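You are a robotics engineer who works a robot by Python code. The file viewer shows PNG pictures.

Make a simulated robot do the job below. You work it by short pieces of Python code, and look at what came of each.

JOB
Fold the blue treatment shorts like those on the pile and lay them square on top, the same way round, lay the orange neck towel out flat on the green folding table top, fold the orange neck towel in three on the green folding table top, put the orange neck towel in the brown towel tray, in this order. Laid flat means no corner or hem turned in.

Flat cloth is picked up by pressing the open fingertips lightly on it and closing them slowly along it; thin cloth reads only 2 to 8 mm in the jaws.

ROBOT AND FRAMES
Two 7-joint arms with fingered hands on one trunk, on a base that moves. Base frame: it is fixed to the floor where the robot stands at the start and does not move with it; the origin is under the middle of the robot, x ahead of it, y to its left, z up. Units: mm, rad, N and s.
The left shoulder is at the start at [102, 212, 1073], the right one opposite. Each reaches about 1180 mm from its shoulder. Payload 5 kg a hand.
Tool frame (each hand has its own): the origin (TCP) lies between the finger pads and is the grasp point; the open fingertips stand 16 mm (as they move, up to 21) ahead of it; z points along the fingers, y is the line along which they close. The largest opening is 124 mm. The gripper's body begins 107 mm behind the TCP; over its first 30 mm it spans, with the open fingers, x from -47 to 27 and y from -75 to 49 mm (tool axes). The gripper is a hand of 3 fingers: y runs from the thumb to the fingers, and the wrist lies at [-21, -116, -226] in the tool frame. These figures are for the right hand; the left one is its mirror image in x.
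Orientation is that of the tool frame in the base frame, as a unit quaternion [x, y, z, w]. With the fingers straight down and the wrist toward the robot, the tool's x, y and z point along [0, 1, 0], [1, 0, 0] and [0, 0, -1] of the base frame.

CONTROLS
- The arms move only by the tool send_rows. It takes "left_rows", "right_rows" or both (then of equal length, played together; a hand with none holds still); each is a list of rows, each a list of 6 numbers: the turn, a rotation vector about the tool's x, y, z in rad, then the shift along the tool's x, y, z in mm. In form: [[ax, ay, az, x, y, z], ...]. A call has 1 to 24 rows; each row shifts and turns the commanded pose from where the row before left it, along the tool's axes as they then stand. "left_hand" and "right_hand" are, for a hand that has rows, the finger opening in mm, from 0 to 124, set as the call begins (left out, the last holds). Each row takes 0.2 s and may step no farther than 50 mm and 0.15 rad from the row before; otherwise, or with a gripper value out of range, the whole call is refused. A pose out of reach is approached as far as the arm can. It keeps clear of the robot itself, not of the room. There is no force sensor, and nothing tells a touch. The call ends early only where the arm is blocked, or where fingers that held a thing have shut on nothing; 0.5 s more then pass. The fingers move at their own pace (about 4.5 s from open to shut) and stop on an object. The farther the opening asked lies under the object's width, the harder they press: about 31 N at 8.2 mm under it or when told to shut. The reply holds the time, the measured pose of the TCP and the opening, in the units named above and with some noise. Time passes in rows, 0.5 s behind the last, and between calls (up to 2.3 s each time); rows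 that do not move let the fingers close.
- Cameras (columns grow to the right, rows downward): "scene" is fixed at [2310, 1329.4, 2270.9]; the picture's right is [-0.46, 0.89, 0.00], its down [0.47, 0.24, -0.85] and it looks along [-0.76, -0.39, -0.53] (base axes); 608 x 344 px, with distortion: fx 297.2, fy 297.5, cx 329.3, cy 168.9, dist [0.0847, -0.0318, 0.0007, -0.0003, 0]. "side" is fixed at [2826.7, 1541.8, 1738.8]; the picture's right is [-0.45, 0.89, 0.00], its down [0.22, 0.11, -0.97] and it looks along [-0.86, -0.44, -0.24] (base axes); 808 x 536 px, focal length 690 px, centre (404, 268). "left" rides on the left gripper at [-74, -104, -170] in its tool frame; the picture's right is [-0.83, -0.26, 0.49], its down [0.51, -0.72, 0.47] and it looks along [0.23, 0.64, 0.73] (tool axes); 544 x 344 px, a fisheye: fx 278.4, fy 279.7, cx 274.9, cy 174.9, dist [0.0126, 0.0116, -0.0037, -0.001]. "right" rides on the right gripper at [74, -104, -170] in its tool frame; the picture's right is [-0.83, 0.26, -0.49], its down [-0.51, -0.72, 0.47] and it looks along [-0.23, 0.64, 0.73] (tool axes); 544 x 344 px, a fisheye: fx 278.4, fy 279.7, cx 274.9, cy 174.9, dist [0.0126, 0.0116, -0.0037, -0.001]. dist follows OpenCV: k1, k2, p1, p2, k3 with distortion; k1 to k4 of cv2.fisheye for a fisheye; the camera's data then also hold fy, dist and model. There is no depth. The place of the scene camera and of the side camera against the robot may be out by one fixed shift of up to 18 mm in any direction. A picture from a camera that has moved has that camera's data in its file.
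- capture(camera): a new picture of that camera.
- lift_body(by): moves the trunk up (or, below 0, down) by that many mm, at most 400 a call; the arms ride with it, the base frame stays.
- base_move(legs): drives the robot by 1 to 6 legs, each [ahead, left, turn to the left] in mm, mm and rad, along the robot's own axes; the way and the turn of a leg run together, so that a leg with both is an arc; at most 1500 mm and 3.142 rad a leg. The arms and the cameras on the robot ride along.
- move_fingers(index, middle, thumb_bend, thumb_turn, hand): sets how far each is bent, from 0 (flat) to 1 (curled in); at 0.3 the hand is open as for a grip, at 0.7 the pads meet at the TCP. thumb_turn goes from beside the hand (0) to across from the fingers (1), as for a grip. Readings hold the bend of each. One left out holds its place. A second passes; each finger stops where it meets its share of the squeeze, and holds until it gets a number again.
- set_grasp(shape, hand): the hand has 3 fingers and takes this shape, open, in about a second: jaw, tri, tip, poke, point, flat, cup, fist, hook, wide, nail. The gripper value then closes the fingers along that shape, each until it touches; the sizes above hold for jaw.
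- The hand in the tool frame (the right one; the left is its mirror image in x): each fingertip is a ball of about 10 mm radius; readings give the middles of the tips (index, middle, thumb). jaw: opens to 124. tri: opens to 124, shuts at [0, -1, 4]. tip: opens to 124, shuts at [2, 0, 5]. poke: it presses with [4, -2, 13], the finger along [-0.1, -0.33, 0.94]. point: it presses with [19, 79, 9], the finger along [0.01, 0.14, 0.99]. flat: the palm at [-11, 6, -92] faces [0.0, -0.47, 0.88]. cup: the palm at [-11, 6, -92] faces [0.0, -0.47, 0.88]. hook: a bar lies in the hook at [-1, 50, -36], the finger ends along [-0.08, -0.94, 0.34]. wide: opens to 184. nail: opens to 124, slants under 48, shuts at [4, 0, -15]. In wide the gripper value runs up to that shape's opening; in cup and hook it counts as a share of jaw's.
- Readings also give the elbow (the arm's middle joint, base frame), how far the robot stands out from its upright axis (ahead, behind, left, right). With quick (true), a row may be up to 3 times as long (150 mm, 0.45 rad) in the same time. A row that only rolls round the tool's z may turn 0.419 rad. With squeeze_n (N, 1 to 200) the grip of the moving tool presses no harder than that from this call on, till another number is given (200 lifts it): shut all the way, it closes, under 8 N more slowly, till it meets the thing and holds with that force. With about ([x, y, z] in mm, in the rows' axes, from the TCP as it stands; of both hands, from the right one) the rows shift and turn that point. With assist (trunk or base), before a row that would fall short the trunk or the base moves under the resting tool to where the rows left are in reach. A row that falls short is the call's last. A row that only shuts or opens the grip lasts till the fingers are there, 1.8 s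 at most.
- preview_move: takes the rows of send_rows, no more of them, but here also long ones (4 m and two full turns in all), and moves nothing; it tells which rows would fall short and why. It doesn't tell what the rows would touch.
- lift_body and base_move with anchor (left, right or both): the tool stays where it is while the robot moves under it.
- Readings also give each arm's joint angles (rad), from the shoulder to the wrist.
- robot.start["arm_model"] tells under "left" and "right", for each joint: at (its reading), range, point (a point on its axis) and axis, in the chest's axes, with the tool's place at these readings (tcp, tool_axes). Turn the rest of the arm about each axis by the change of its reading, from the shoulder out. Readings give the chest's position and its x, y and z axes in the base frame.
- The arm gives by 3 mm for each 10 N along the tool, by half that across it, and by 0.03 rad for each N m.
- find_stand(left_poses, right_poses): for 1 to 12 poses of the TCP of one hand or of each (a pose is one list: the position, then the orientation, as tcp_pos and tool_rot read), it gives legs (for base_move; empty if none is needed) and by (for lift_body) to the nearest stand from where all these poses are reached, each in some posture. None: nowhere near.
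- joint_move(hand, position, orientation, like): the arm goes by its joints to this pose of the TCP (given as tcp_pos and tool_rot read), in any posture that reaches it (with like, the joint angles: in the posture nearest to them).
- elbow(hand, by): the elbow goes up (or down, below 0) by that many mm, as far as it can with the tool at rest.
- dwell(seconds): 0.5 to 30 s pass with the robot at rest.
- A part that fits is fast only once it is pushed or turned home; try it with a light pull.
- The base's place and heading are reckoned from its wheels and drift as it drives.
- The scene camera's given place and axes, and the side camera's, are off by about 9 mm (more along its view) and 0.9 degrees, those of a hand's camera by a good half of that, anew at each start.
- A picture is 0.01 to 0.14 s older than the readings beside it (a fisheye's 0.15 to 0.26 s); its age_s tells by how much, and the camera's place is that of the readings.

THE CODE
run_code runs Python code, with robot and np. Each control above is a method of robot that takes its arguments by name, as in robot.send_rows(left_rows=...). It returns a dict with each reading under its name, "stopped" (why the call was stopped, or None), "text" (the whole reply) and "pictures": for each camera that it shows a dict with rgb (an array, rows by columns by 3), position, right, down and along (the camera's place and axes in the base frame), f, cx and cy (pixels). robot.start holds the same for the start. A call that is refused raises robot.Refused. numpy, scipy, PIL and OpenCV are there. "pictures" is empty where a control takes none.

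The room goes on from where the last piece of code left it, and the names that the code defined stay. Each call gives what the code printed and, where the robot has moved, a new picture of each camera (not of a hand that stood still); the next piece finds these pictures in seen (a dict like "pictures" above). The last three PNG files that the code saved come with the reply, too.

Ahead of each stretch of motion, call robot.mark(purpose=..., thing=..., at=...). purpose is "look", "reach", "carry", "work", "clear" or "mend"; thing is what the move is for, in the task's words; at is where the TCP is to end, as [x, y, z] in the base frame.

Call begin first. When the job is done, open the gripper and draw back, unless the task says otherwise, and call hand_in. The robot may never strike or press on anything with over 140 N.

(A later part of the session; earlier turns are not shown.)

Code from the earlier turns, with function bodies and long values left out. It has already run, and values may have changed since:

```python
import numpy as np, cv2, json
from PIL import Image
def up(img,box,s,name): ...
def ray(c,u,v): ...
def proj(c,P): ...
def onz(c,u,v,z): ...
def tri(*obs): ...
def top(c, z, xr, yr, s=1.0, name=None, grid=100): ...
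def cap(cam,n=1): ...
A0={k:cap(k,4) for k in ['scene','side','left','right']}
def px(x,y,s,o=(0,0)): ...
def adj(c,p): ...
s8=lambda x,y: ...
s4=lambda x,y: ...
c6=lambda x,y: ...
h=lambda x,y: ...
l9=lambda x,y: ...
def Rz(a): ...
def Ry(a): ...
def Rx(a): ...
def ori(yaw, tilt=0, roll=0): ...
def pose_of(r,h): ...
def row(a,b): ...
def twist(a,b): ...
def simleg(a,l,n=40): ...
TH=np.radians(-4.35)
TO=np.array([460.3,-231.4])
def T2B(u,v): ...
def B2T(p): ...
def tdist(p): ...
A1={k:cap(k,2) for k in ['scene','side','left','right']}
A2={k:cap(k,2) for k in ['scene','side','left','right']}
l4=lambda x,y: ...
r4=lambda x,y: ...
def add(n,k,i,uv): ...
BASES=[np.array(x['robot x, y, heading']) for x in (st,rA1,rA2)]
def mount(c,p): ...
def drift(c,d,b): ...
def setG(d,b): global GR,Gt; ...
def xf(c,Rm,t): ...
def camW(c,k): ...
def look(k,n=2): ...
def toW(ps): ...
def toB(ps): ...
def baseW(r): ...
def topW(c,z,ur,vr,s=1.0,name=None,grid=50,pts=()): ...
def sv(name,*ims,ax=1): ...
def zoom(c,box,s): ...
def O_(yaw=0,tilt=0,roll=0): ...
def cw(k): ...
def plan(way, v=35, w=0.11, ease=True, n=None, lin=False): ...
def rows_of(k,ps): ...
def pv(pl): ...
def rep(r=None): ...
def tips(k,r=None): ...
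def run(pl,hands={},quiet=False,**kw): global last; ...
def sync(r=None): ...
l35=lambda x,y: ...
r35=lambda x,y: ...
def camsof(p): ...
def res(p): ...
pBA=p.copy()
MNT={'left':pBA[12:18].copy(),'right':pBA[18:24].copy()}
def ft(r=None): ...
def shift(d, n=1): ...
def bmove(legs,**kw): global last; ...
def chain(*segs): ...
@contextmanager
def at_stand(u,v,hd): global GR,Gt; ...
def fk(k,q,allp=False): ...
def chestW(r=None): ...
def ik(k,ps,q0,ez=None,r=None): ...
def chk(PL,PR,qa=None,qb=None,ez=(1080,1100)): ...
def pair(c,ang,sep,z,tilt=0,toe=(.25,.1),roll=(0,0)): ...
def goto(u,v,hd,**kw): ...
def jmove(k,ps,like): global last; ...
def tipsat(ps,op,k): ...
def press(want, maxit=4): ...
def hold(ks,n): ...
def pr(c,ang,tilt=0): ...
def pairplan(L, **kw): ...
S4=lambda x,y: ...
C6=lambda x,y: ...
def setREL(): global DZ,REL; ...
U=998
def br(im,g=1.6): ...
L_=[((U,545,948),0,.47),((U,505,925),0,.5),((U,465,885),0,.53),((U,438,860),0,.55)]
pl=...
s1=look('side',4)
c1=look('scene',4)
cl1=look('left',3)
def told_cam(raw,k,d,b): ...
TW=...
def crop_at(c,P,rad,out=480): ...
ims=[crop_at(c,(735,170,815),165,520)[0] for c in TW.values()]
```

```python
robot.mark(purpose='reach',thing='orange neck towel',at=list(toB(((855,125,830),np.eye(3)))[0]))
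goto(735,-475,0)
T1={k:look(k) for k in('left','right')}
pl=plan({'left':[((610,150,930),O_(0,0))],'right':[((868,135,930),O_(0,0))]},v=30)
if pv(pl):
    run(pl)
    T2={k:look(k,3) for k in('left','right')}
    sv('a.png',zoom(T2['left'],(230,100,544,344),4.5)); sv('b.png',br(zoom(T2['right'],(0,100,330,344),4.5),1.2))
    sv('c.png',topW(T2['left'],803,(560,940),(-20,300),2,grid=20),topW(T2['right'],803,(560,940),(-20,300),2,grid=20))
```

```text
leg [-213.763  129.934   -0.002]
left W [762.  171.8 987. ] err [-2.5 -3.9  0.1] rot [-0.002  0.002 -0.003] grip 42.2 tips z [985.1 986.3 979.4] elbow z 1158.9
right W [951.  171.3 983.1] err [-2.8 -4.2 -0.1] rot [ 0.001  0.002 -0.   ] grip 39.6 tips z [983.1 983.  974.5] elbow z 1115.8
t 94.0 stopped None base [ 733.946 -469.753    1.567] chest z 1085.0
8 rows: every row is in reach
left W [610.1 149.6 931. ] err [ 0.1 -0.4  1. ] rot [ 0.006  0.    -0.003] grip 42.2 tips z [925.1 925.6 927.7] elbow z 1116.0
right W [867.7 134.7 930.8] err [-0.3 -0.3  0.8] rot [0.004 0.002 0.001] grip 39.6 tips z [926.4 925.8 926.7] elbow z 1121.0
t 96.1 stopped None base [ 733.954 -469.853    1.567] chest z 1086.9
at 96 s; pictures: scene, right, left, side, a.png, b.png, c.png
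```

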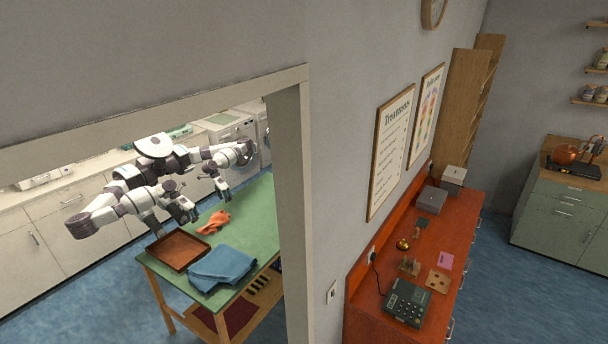

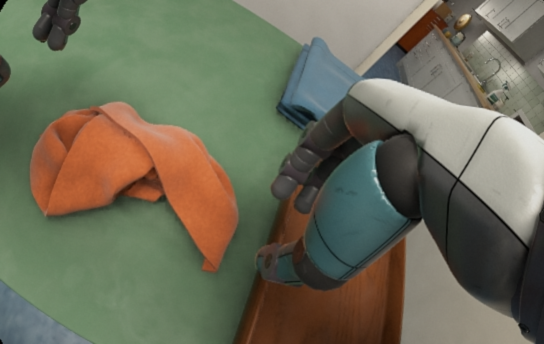

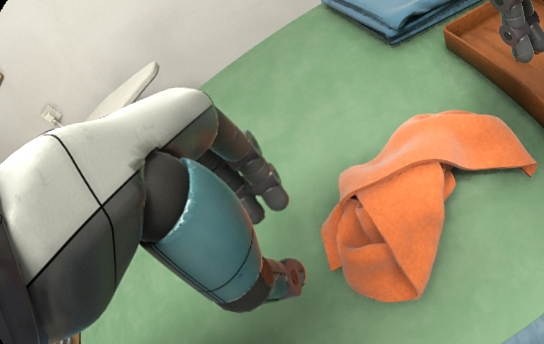

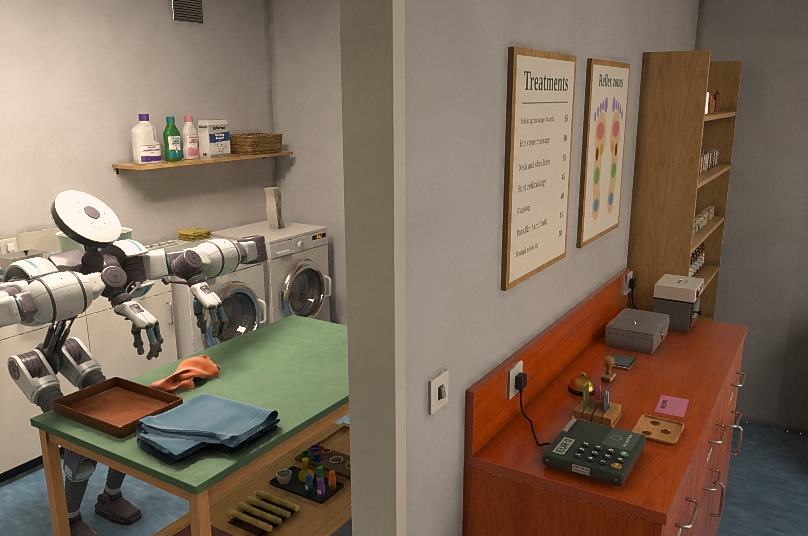

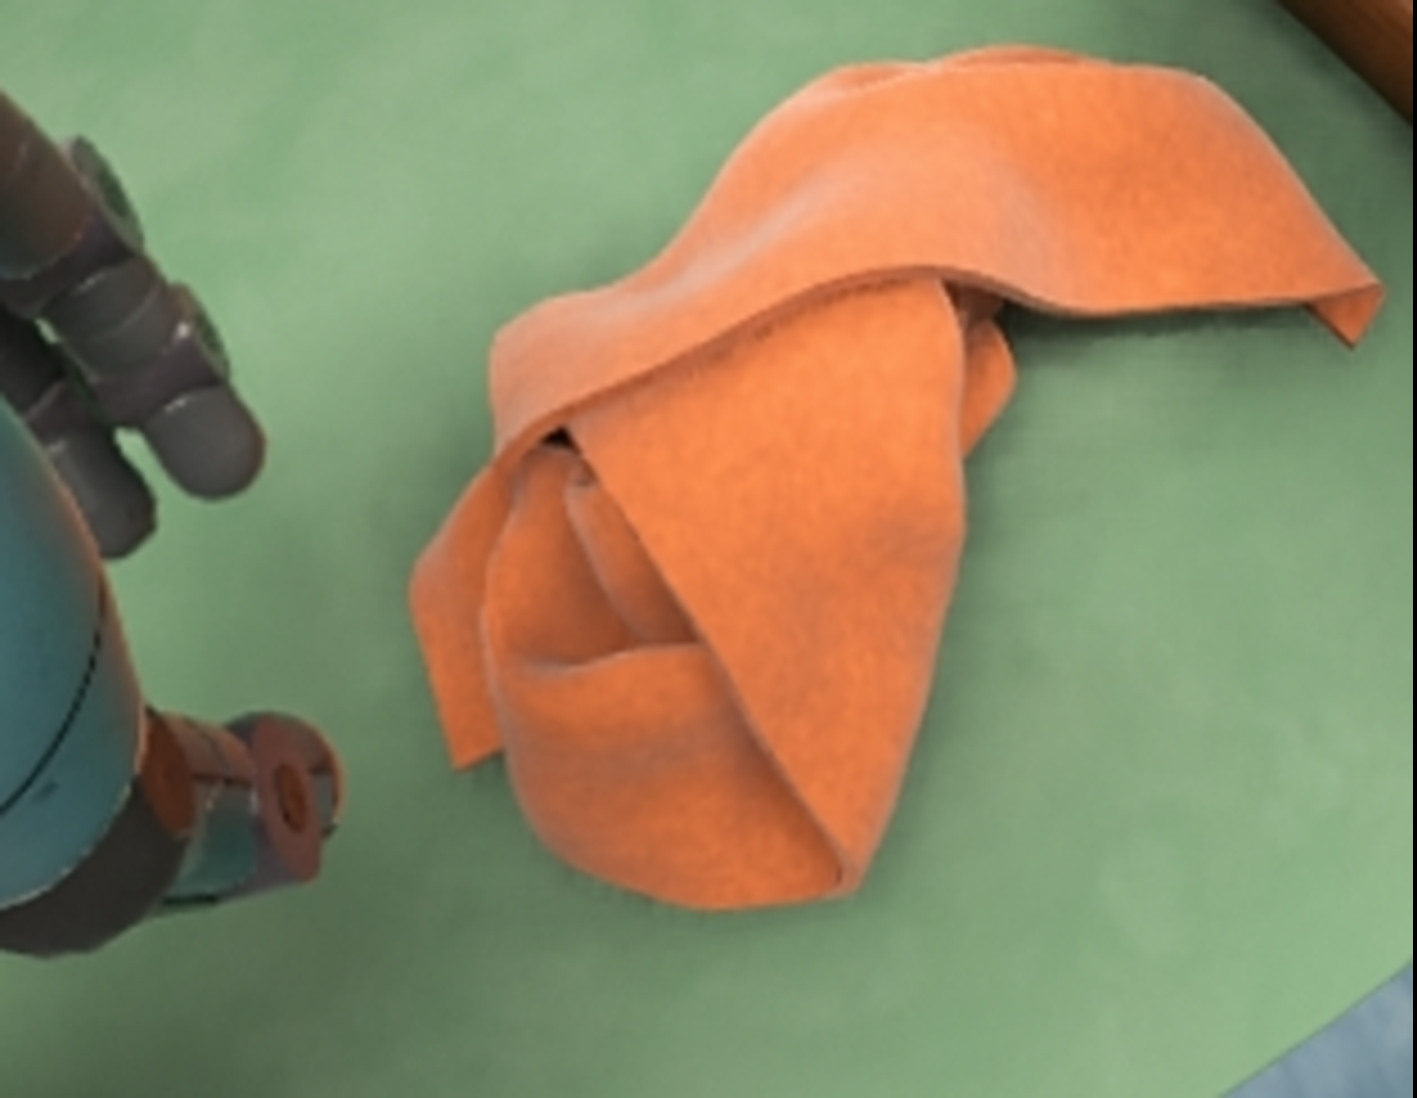

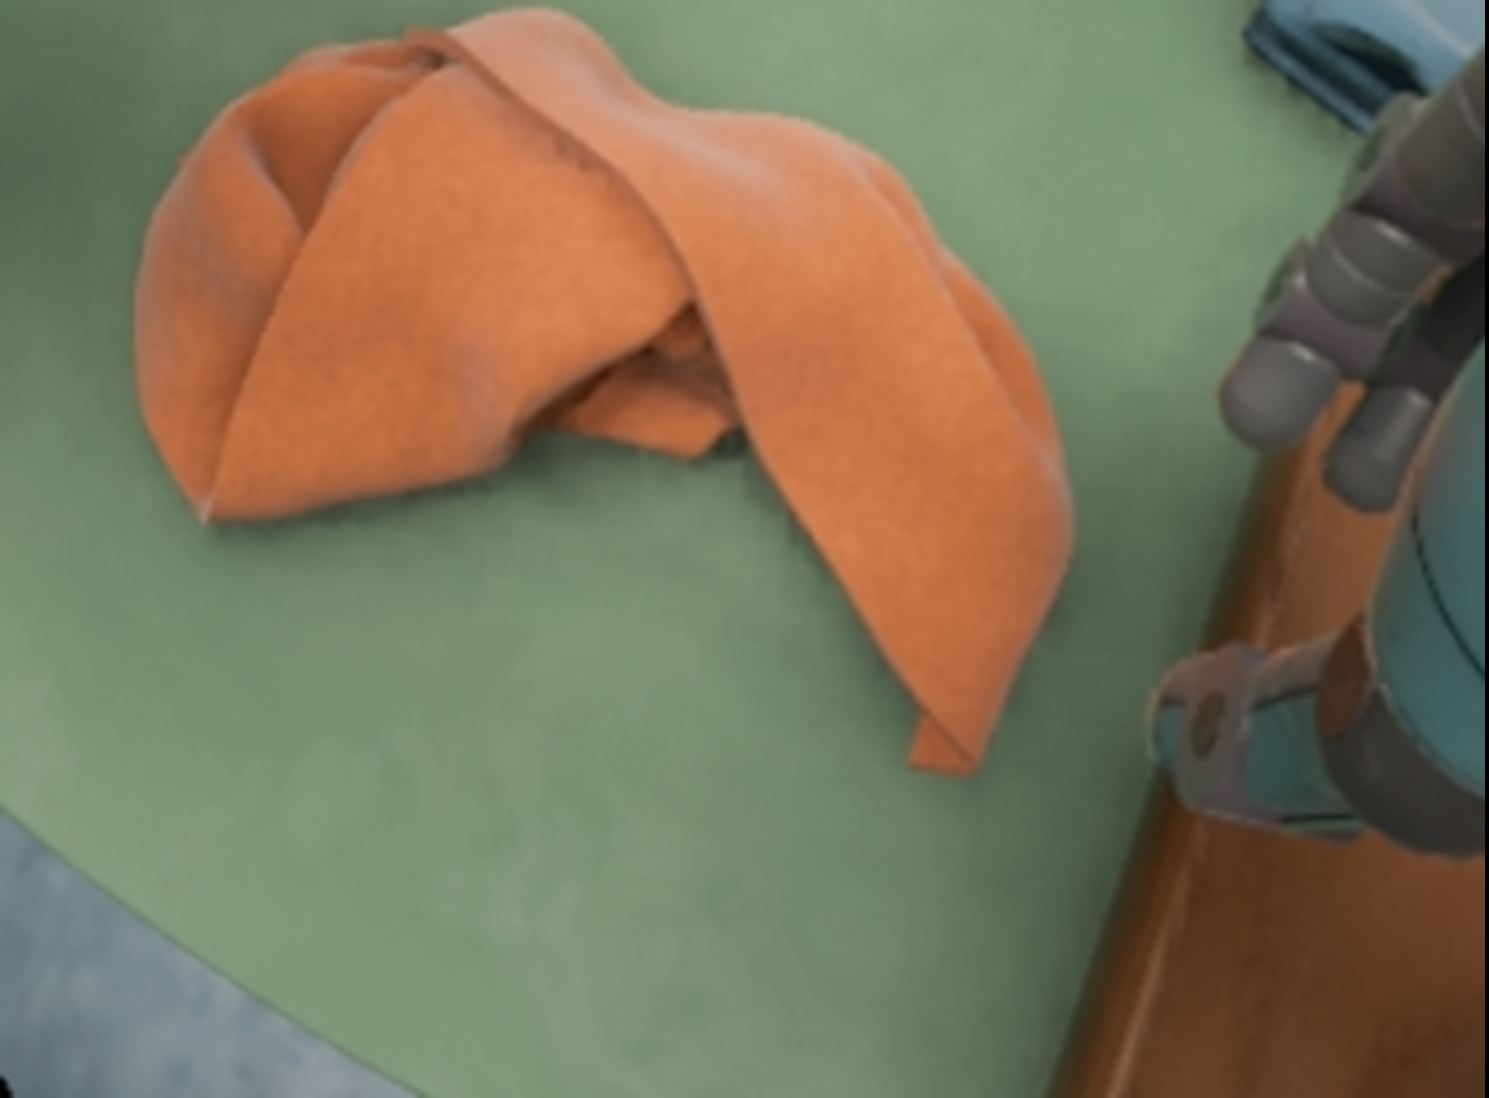

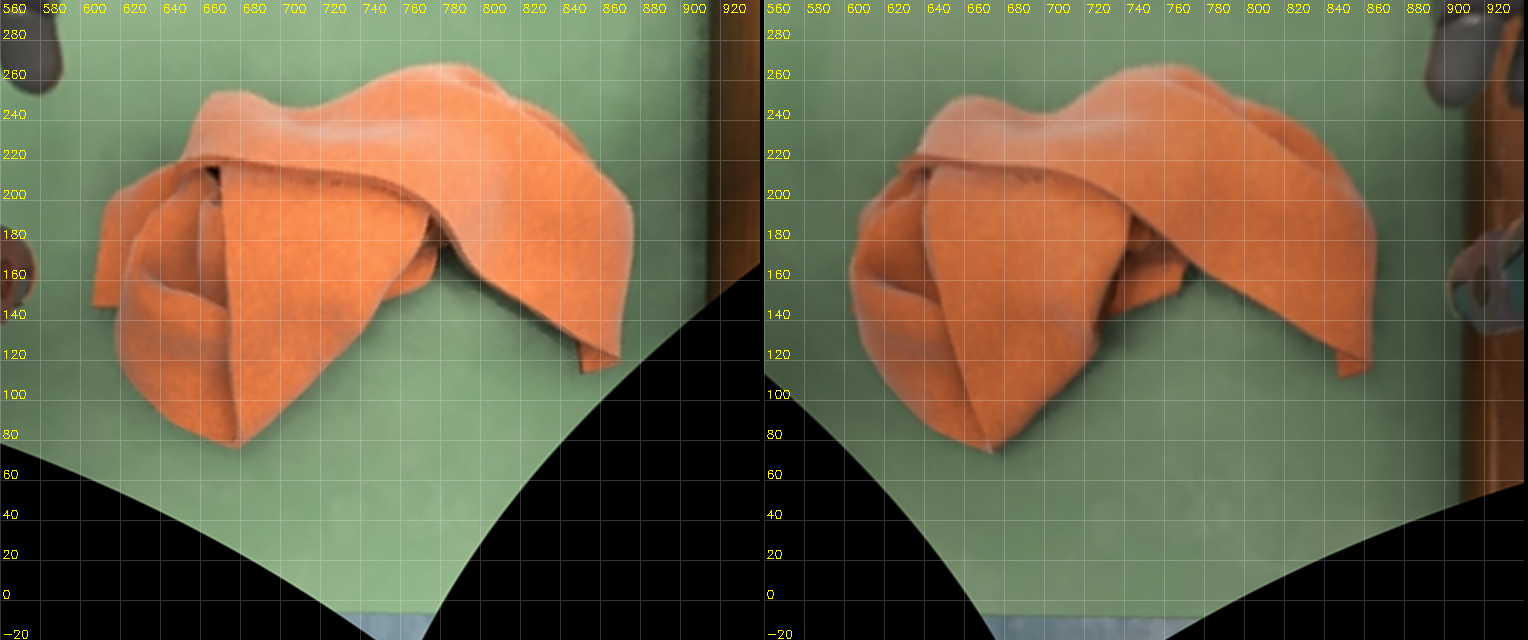

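```python
Lp=lambda x,y:px(x,y,4.5,(230,100)); Rp=lambda x,y:px(x,y,4.5,(0,100))
tl,tr=T2['left'],T2['right']
print('A',tri((tl,*Lp(455,772)),(TW['R2'],*r4(764,943)),(TW['L1'],*l4(1009,221))))
print('A2',tri((tl,*Lp(411,592)),(TW['R2'],*r4(838,852)),(TW['L1'],*l4(910,207))))
print('B',tri((tl,*Lp(1354,349)),(tr,*Rp(908,765))))
print('B2',tri((tl,*Lp(1385,292)),(tr,*Rp(976,772))))
print('tip',tri((tl,*Lp(850,892)),(tr,*Rp(205,522))))
print('junction',tri((tl,*Lp(565,428)),(tr,*Rp(450,66))))
print('C',onz(tr,*Rp(695,460),803))
sv('a.png',topW(TW['L1'],803,(570,700),(90,260),4,grid=10),topW(TW['R2'],803,(570,700),(90,260),4,grid=10),topW(tl,803,(570,700),(90,260),4,grid=10))
print(TW['L1']['position'],TW['R2']['position'],tl['position'])
```

```text
A (array([605.3, 144.3, 805.5]), [1.7, 1.4, 3.0])
A2 (array([615.5, 198.7, 805. ]), [3.2, 2.2, 1.4])
B (array([846.8, 110. , 809.3]), [1.3, 1.3])
B2 (array([861.8, 114.7, 813.4]), [1.3, 1.3])
tip (array([677. ,  73.9, 809.9]), [1.4, 1.4])
junction (array([671. , 183.9, 854.7]), [2.4, 2.4])
C [767.386 153.734 803.   ]
[  60.79   193.431 1254.055] [ 562.365  -22.328 1244.46 ] [ 678.438   49.957 1097.22 ]
at 96 s; pictures: a.png
```

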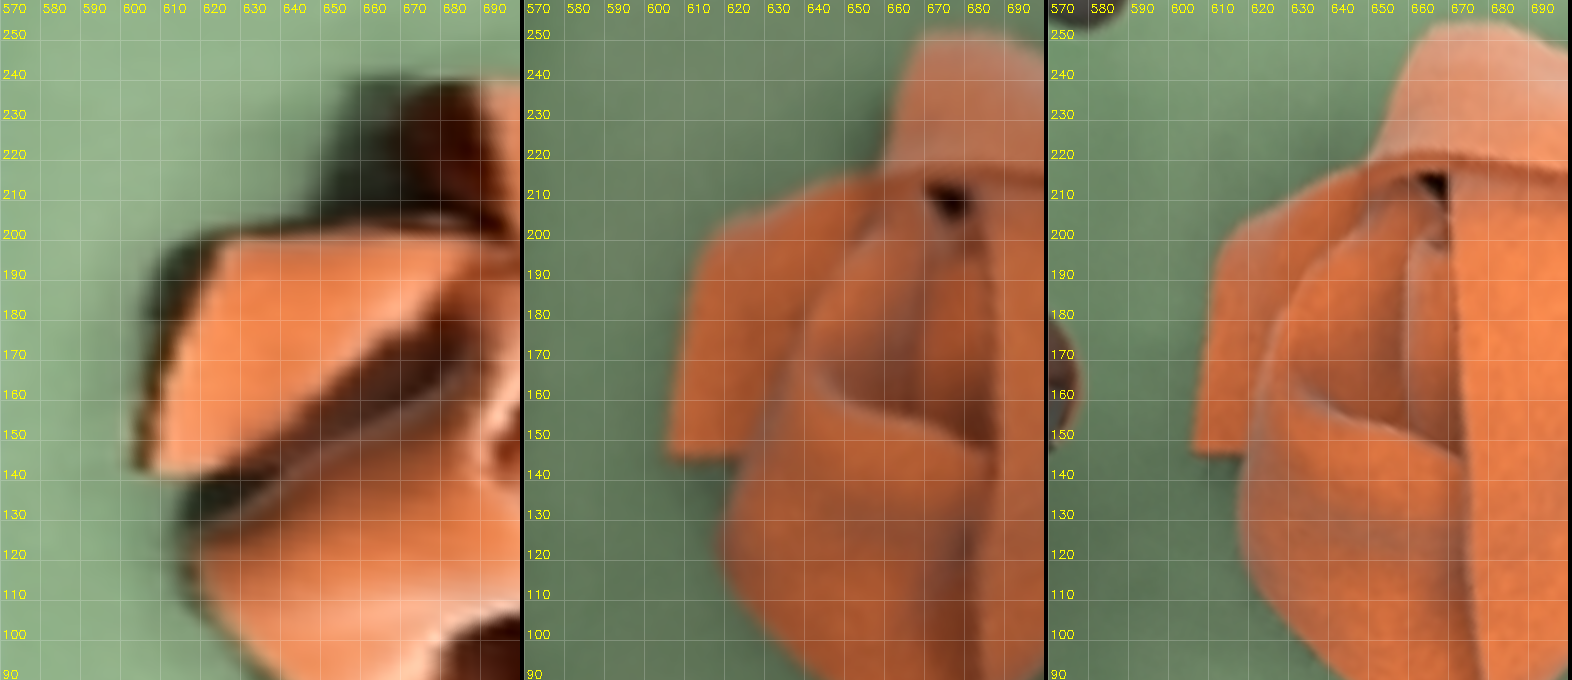

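```python
gl,gr=O_(-.35,.02),O_(.2,.02)
pl=plan({'left':[((602,162,850),gl),((611,160,819),gl)],'right':[((852,130,850),gr),((852,130,817),gr)]},v=20)
if pv(pl):
    run(pl,{'left':32,'right':32}); press({'left':4,'right':4})
    cl,cr=look('left'),look('right')
    sv('a.png',zoom(cl,(200,130,400,320),4),br(zoom(cr,(160,130,360,320),4),1.2))
```

```text
8 rows: every row is in reach
left W [610.4 159.4 820.5] err [-0.6 -0.6  1.5] rot [ 0.003 -0.     0.002] grip 31.4 tips z [815.7 816.3 816.7] elbow z 1056.1
right W [851.6 129.9 818.4] err [-0.4 -0.1  1.4] rot [ 0.002 -0.003  0.001] grip 31.4 tips z [815.2 814.  813.5] elbow z 1064.1
t 98.1 stopped None base [ 733.855 -469.862    1.567] chest z 1084.5
left W [610.9 159.6 818.9] err [-0.1 -0.4  3.8] rot [ 0.008 -0.003  0.002] grip 32.2 tips z [814.4 814.8 814.9] elbow z 1053.9
right W [851.4 129.7 816.9] err [-0.6 -0.3  3.7] rot [ 0.008 -0.002  0.001] grip 32.2 tips z [813.9 812.6 811.8] elbow z 1062.0
t 100.0 stopped None base [ 733.954 -469.853    1.567] chest z 1084.5
left [[-10.0, 25.6, 5.2], [15.3, 25.9, 4.8], [-0.4, -26.5, 3.2]] [0.6, 0.6, 0.59, 1.0]
right [[8.1, 24.7, 3.7], [-14.9, 26.0, 5.1], [0.1, -27.3, 4.3]] [0.6, 0.6, 0.6, 1.0]
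at 100 s; pictures: scene, right, left, side, a.png
```

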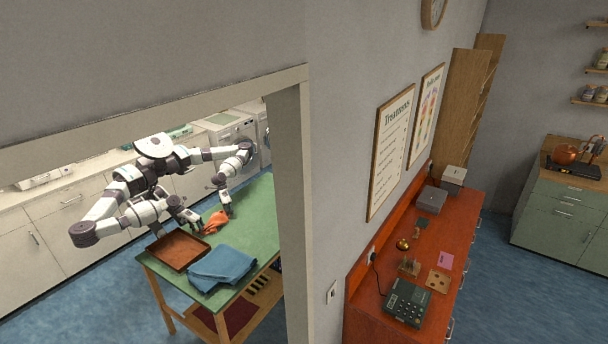

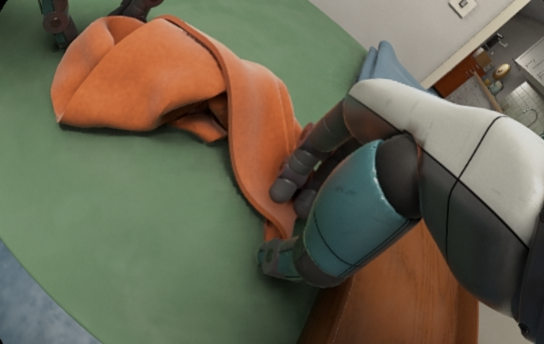

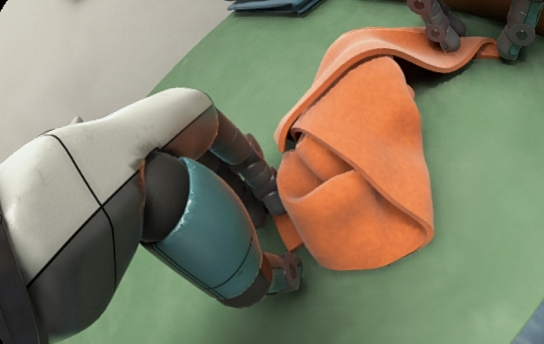

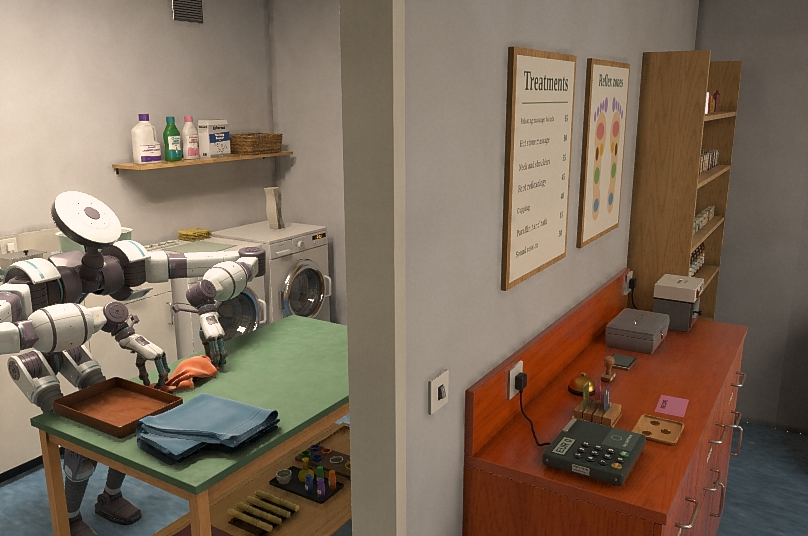

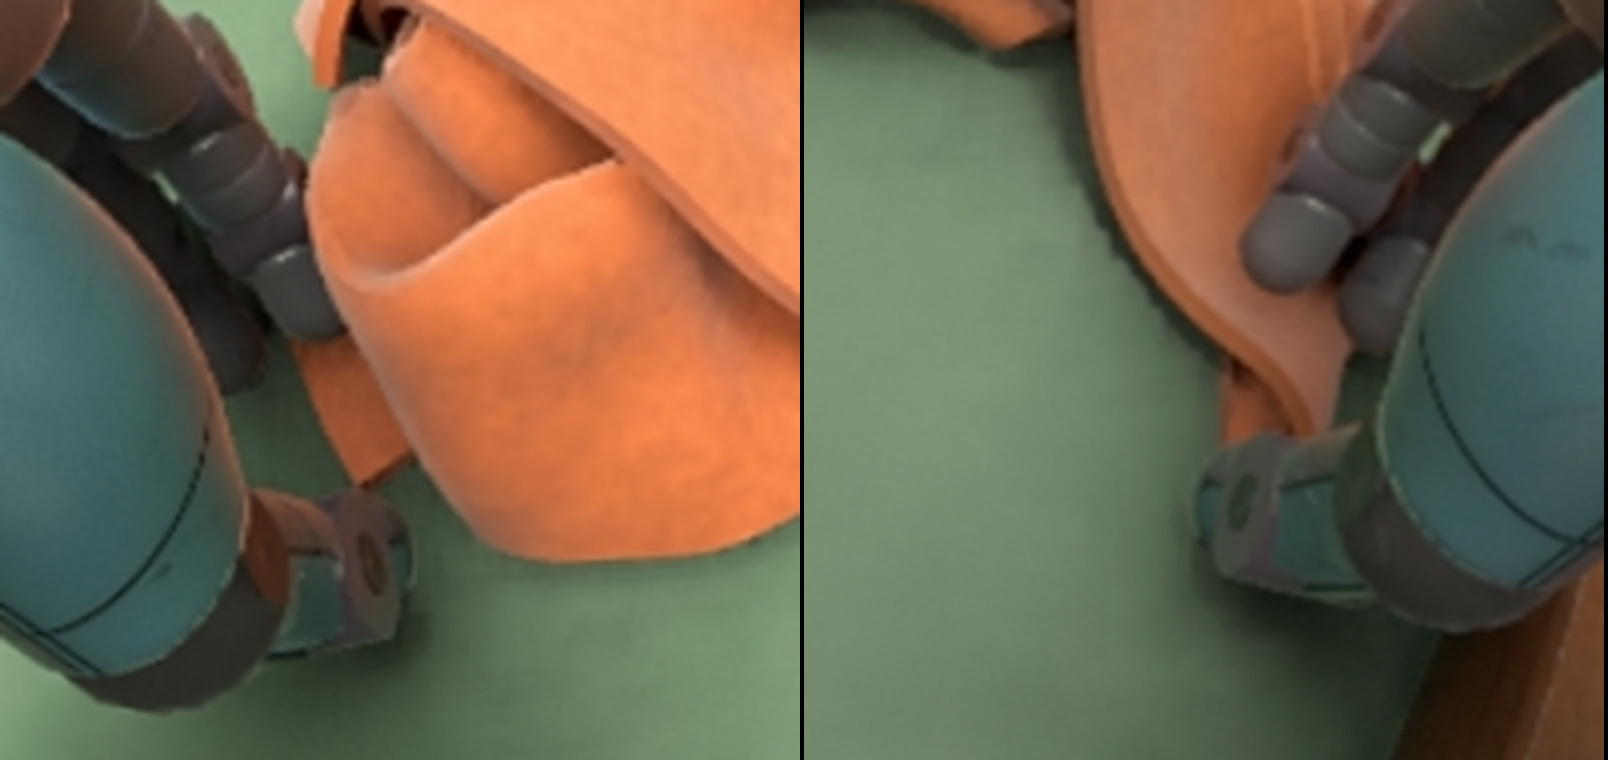

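```python
pl=shift({'left':(2,4,-.5),'right':(-1,4,-.5)},7)
for k in pl: pl[k]+=[pl[k][-1]]*2
run(pl,{'left':0,'right':0}); ft()
cl,cr=look('left'),look('right')
a=np.hstack([zoom(cl,(200,130,400,320),4),br(zoom(cr,(160,130,360,320),4),1.2)])
robot.mark(purpose='work',thing='orange neck towel',at=list(toB(((880,330,1150),np.eye(3)))[0]))
pl=plan({'left':[((595,170,865),gl)],'right':[((850,145,880),gr)]},v=15)
run(pl); ft()
cl,cr=look('left'),look('right')
sv('a.png',a,np.hstack([zoom(cl,(200,130,400,320),4),br(zoom(cr,(160,130,360,320),4),1.2)]),ax=0)
```

```text
left W [612.9 163.1 818.2] err [-0.1 -0.9  3.6] rot [ 0.006 -0.002 -0.   ] grip 0.0 tips z [814.8 816.4 815.3] elbow z 1057.9
right W [850.6 131.9 816.6] err [-0.4 -2.1  3.9] rot [ 0.002 -0.001  0.003] grip 0.0 tips z [810.7 815.8 813.5] elbow z 1062.1
t 103.7 stopped None base [ 733.954 -469.853    1.567] chest z 1084.3
left [[-7.8, 11.8, 3.7], [17.1, -3.1, 1.7], [1.6, 0.8, 2.9]] [0.7, 0.73, 0.7, 1.0]
right [[9.1, 5.9, 6.0], [-14.2, -1.5, 0.8], [0.1, -7.3, 2.9]] [0.7, 0.73, 0.7, 1.0]
left W [594.6 169.4 866. ] err [-0.4 -0.6  1. ] rot [ 0.003 -0.     0.002] grip 1.5 tips z [861.6 863.  866.5] elbow z 1077.1
right W [849.8 144.9 880.4] err [-0.2 -0.1  0.4] rot [ 0.    -0.003  0.003] grip 0.0 tips z [874.5 879.6 877. ] elbow z 1092.9
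t 105.6 stopped None base [ 733.954 -469.853    1.567] chest z 1084.9
left [[-8.0, 13.4, 4.7], [16.5, 2.3, 3.1], [-1.6, -1.7, -0.5]] [0.68, 0.72, 0.72, 1.0]
right [[9.1, 5.9, 6.0], [-14.2, -1.5, 0.8], [0.4, -6.2, 3.3]] [0.69, 0.73, 0.7, 1.0]
at 106 s; pictures: scene, right, left, side, a.png
```

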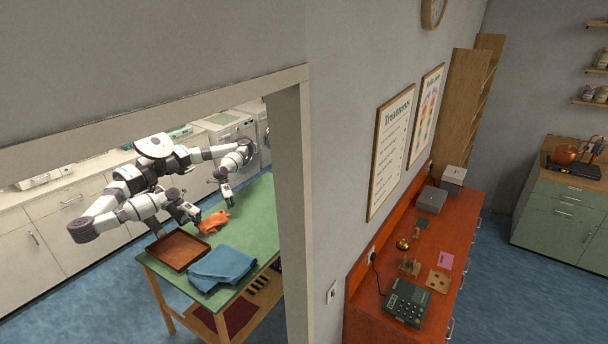

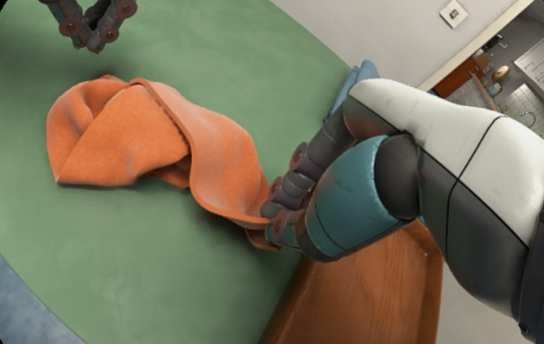

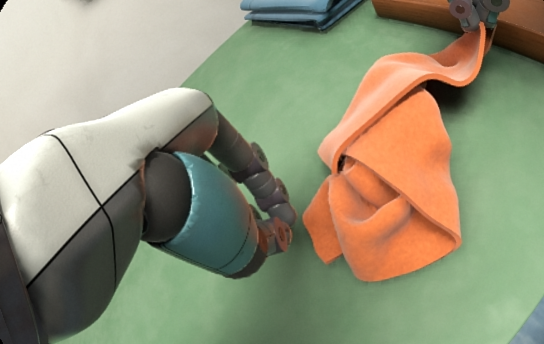

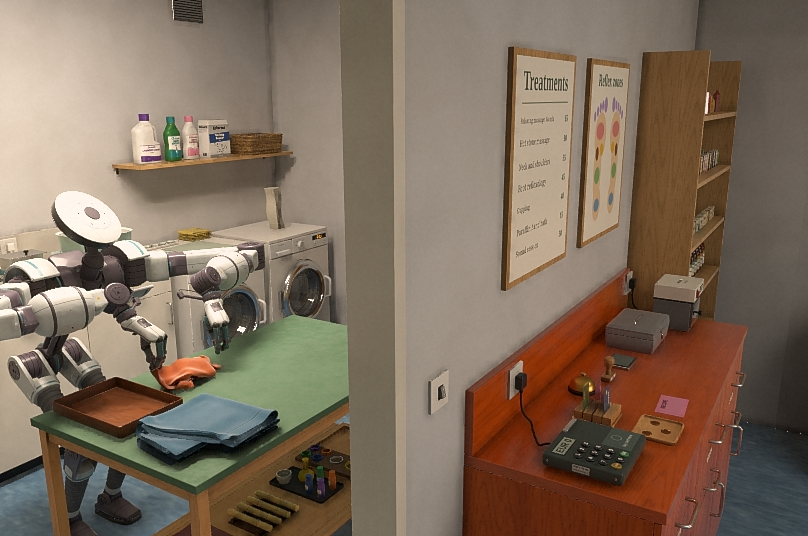

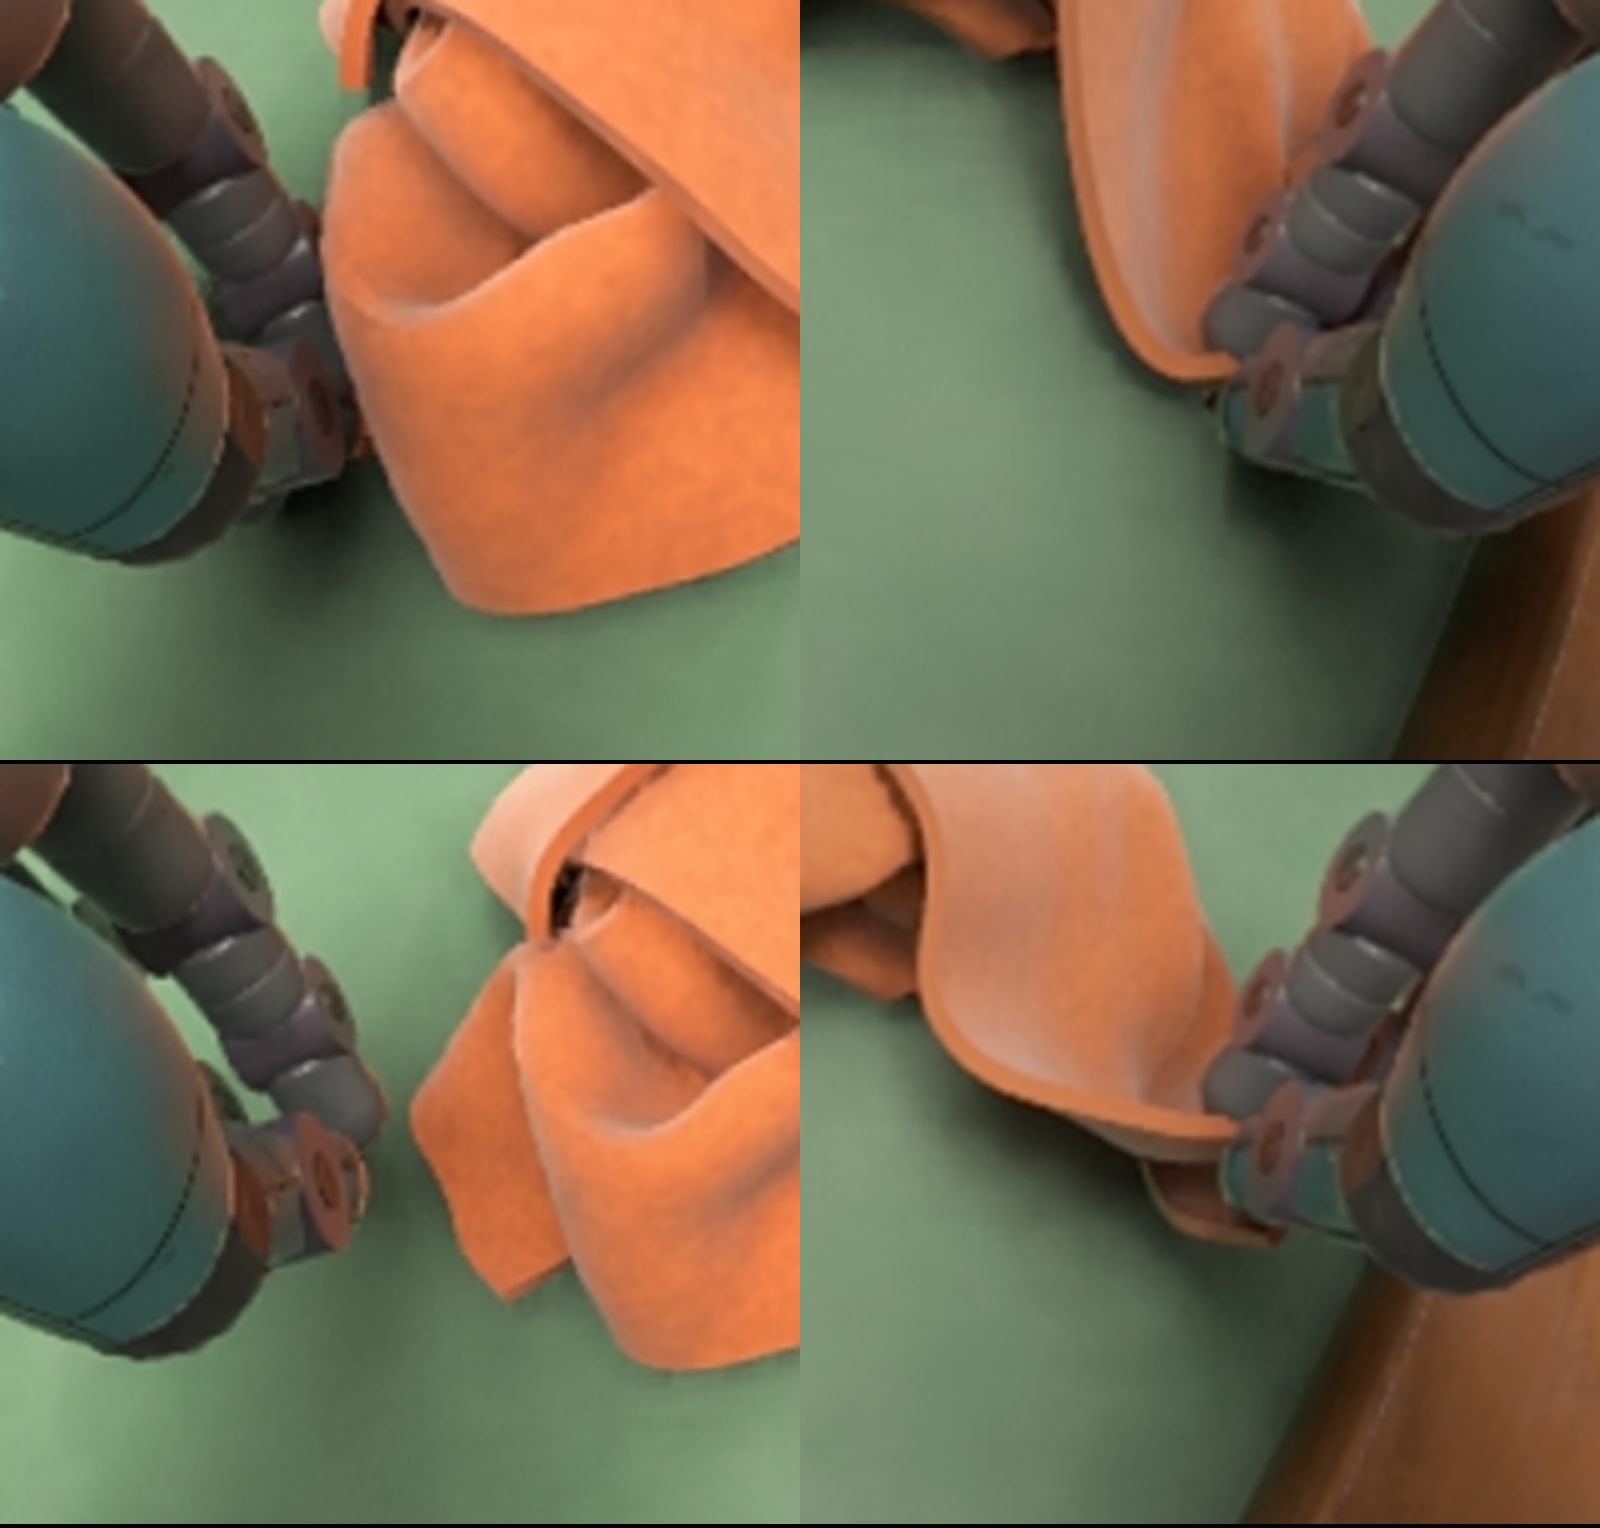

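```python
cl,cr=look('left',4),look('right',4)
sv('a.png',zoom(cl,(295,110,395,210),8),br(zoom(cr,(85,50,185,150),8),1.1))
ims=[crop_at(c,(660,205,835),55,520)[0] for c in [TW['L0'],TW['R0'],TW['L1'],TW['R1'],TW['R2'],tl]]
sv('b.png',np.hstack(ims[:3]),np.hstack(ims[3:]),ax=0)
BX=[crop_at(c,(660,205,835),55,520)[1] for c in [TW['L0'],TW['R0'],TW['L1'],TW['R1'],TW['R2'],tl]]; print(BX)
```

```text
[(381, 30, 426, 75), (186, 22, 227, 63), (432, 8, 474, 50), (229, 53, 271, 95), (205, 184, 269, 248), (293, 144, 393, 244)]
at 106 s; pictures: a.png, b.png
```

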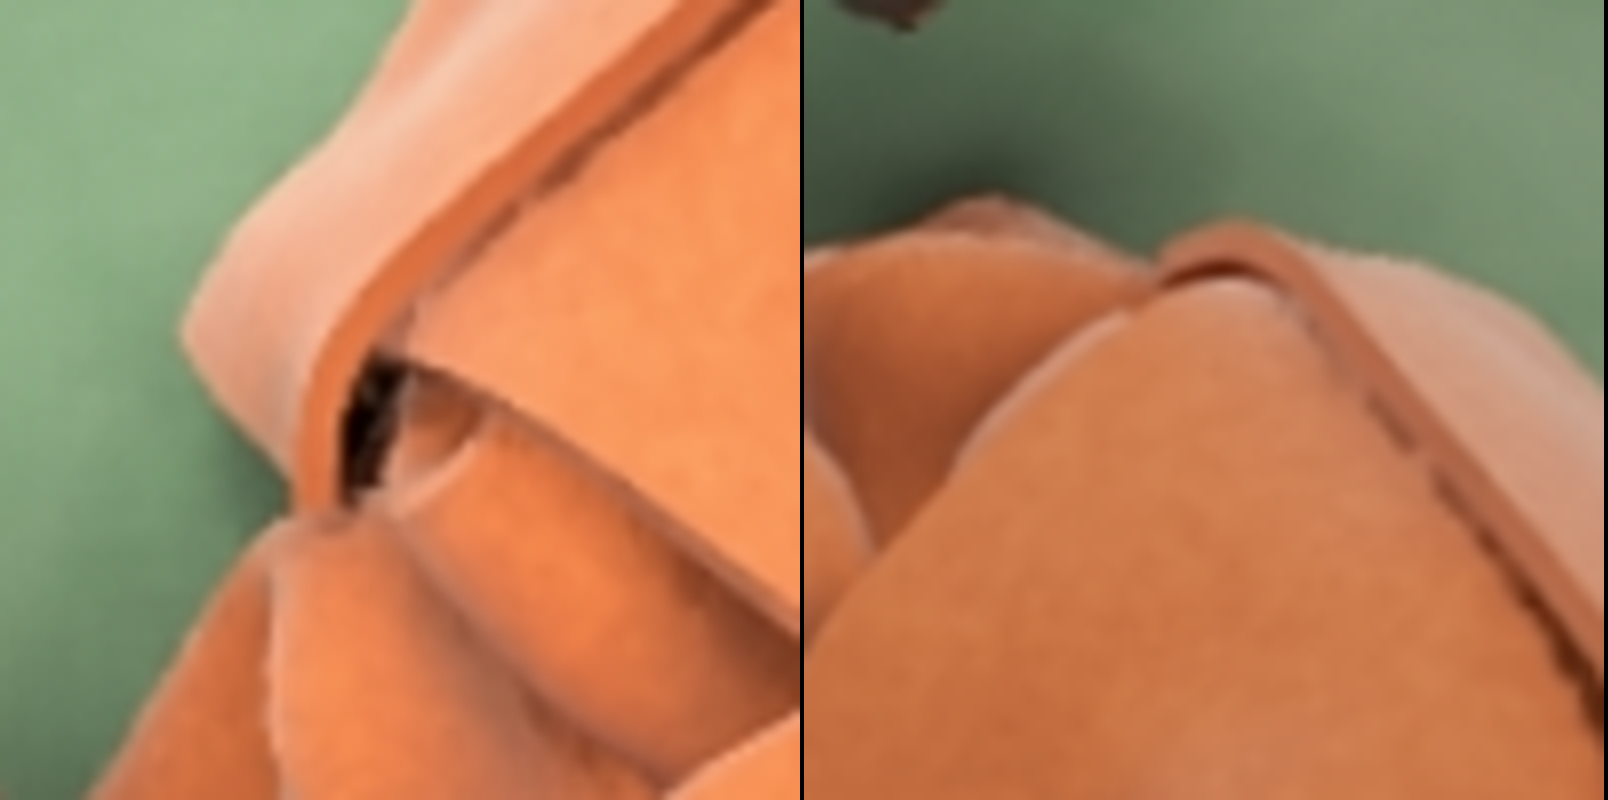

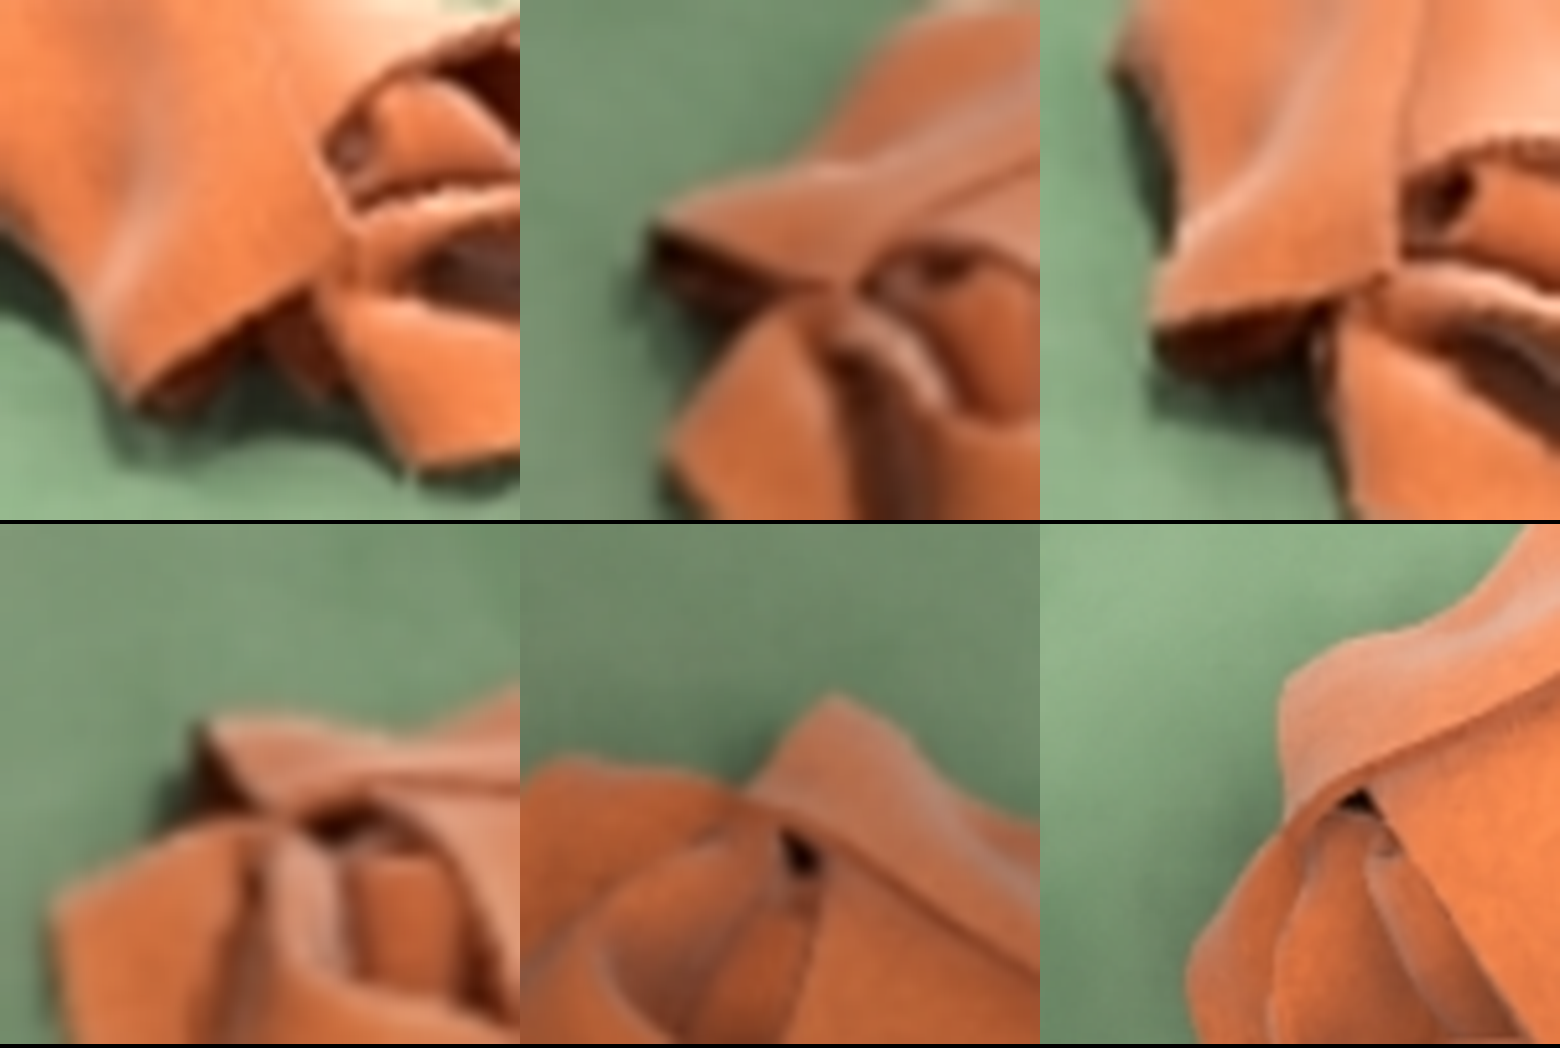

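```python
print('D',tri((cl,*px(315,505,8,(295,110))),(cr,*px(356,275,8,(85,50)))))
wl=O_(0,0.1,-1.15)
pl=plan({'left':[((560,200,925),O_(-.1,.05,-.5)),((560,250,990),wl)],'right':[((825,200,1050),O_(.1,.15)),((790,260,1240),O_(0,.35))]},v=25,w=.09)
if pv(pl):
    run(pl,{'left':50}); ft()
    cl,cr=look('left'),look('right'); s1=look('side',1); c1=look('scene',1)
    sv('a.png',zoom(s1,(130,220,300,410),5),zoom(c1,(180,140,280,250),8))
```

```text
D (array([660. , 181.4, 842.6]), [2.7, 2.7])
18 rows: every row is in reach
left W [560.  250.  990.1] err [-0.   0.   0.1] rot [-0.002  0.003  0.003] grip 51.4 tips z [999.1 976.6 985.6] elbow z 1044.9
right W [ 790.1  259.9 1240.5] err [ 0.1 -0.1  0.5] rot [ 0.    -0.002 -0.003] grip 0.0 tips z [1236.5 1239.3 1235.3] elbow z 1263.3
t 109.9 stopped None base [ 733.954 -469.853    1.567] chest z 1084.5
left [[-8.6, 33.7, 5.2], [16.4, 34.7, 5.0], [-0.3, -36.3, 3.1]] [0.54, 0.54, 0.53, 1.0]
right [[9.0, 6.1, 6.5], [-14.2, -1.5, 0.8], [0.4, -6.2, 3.3]] [0.69, 0.73, 0.7, 1.0]
at 110 s; pictures: scene, right, left, side, a.png
```

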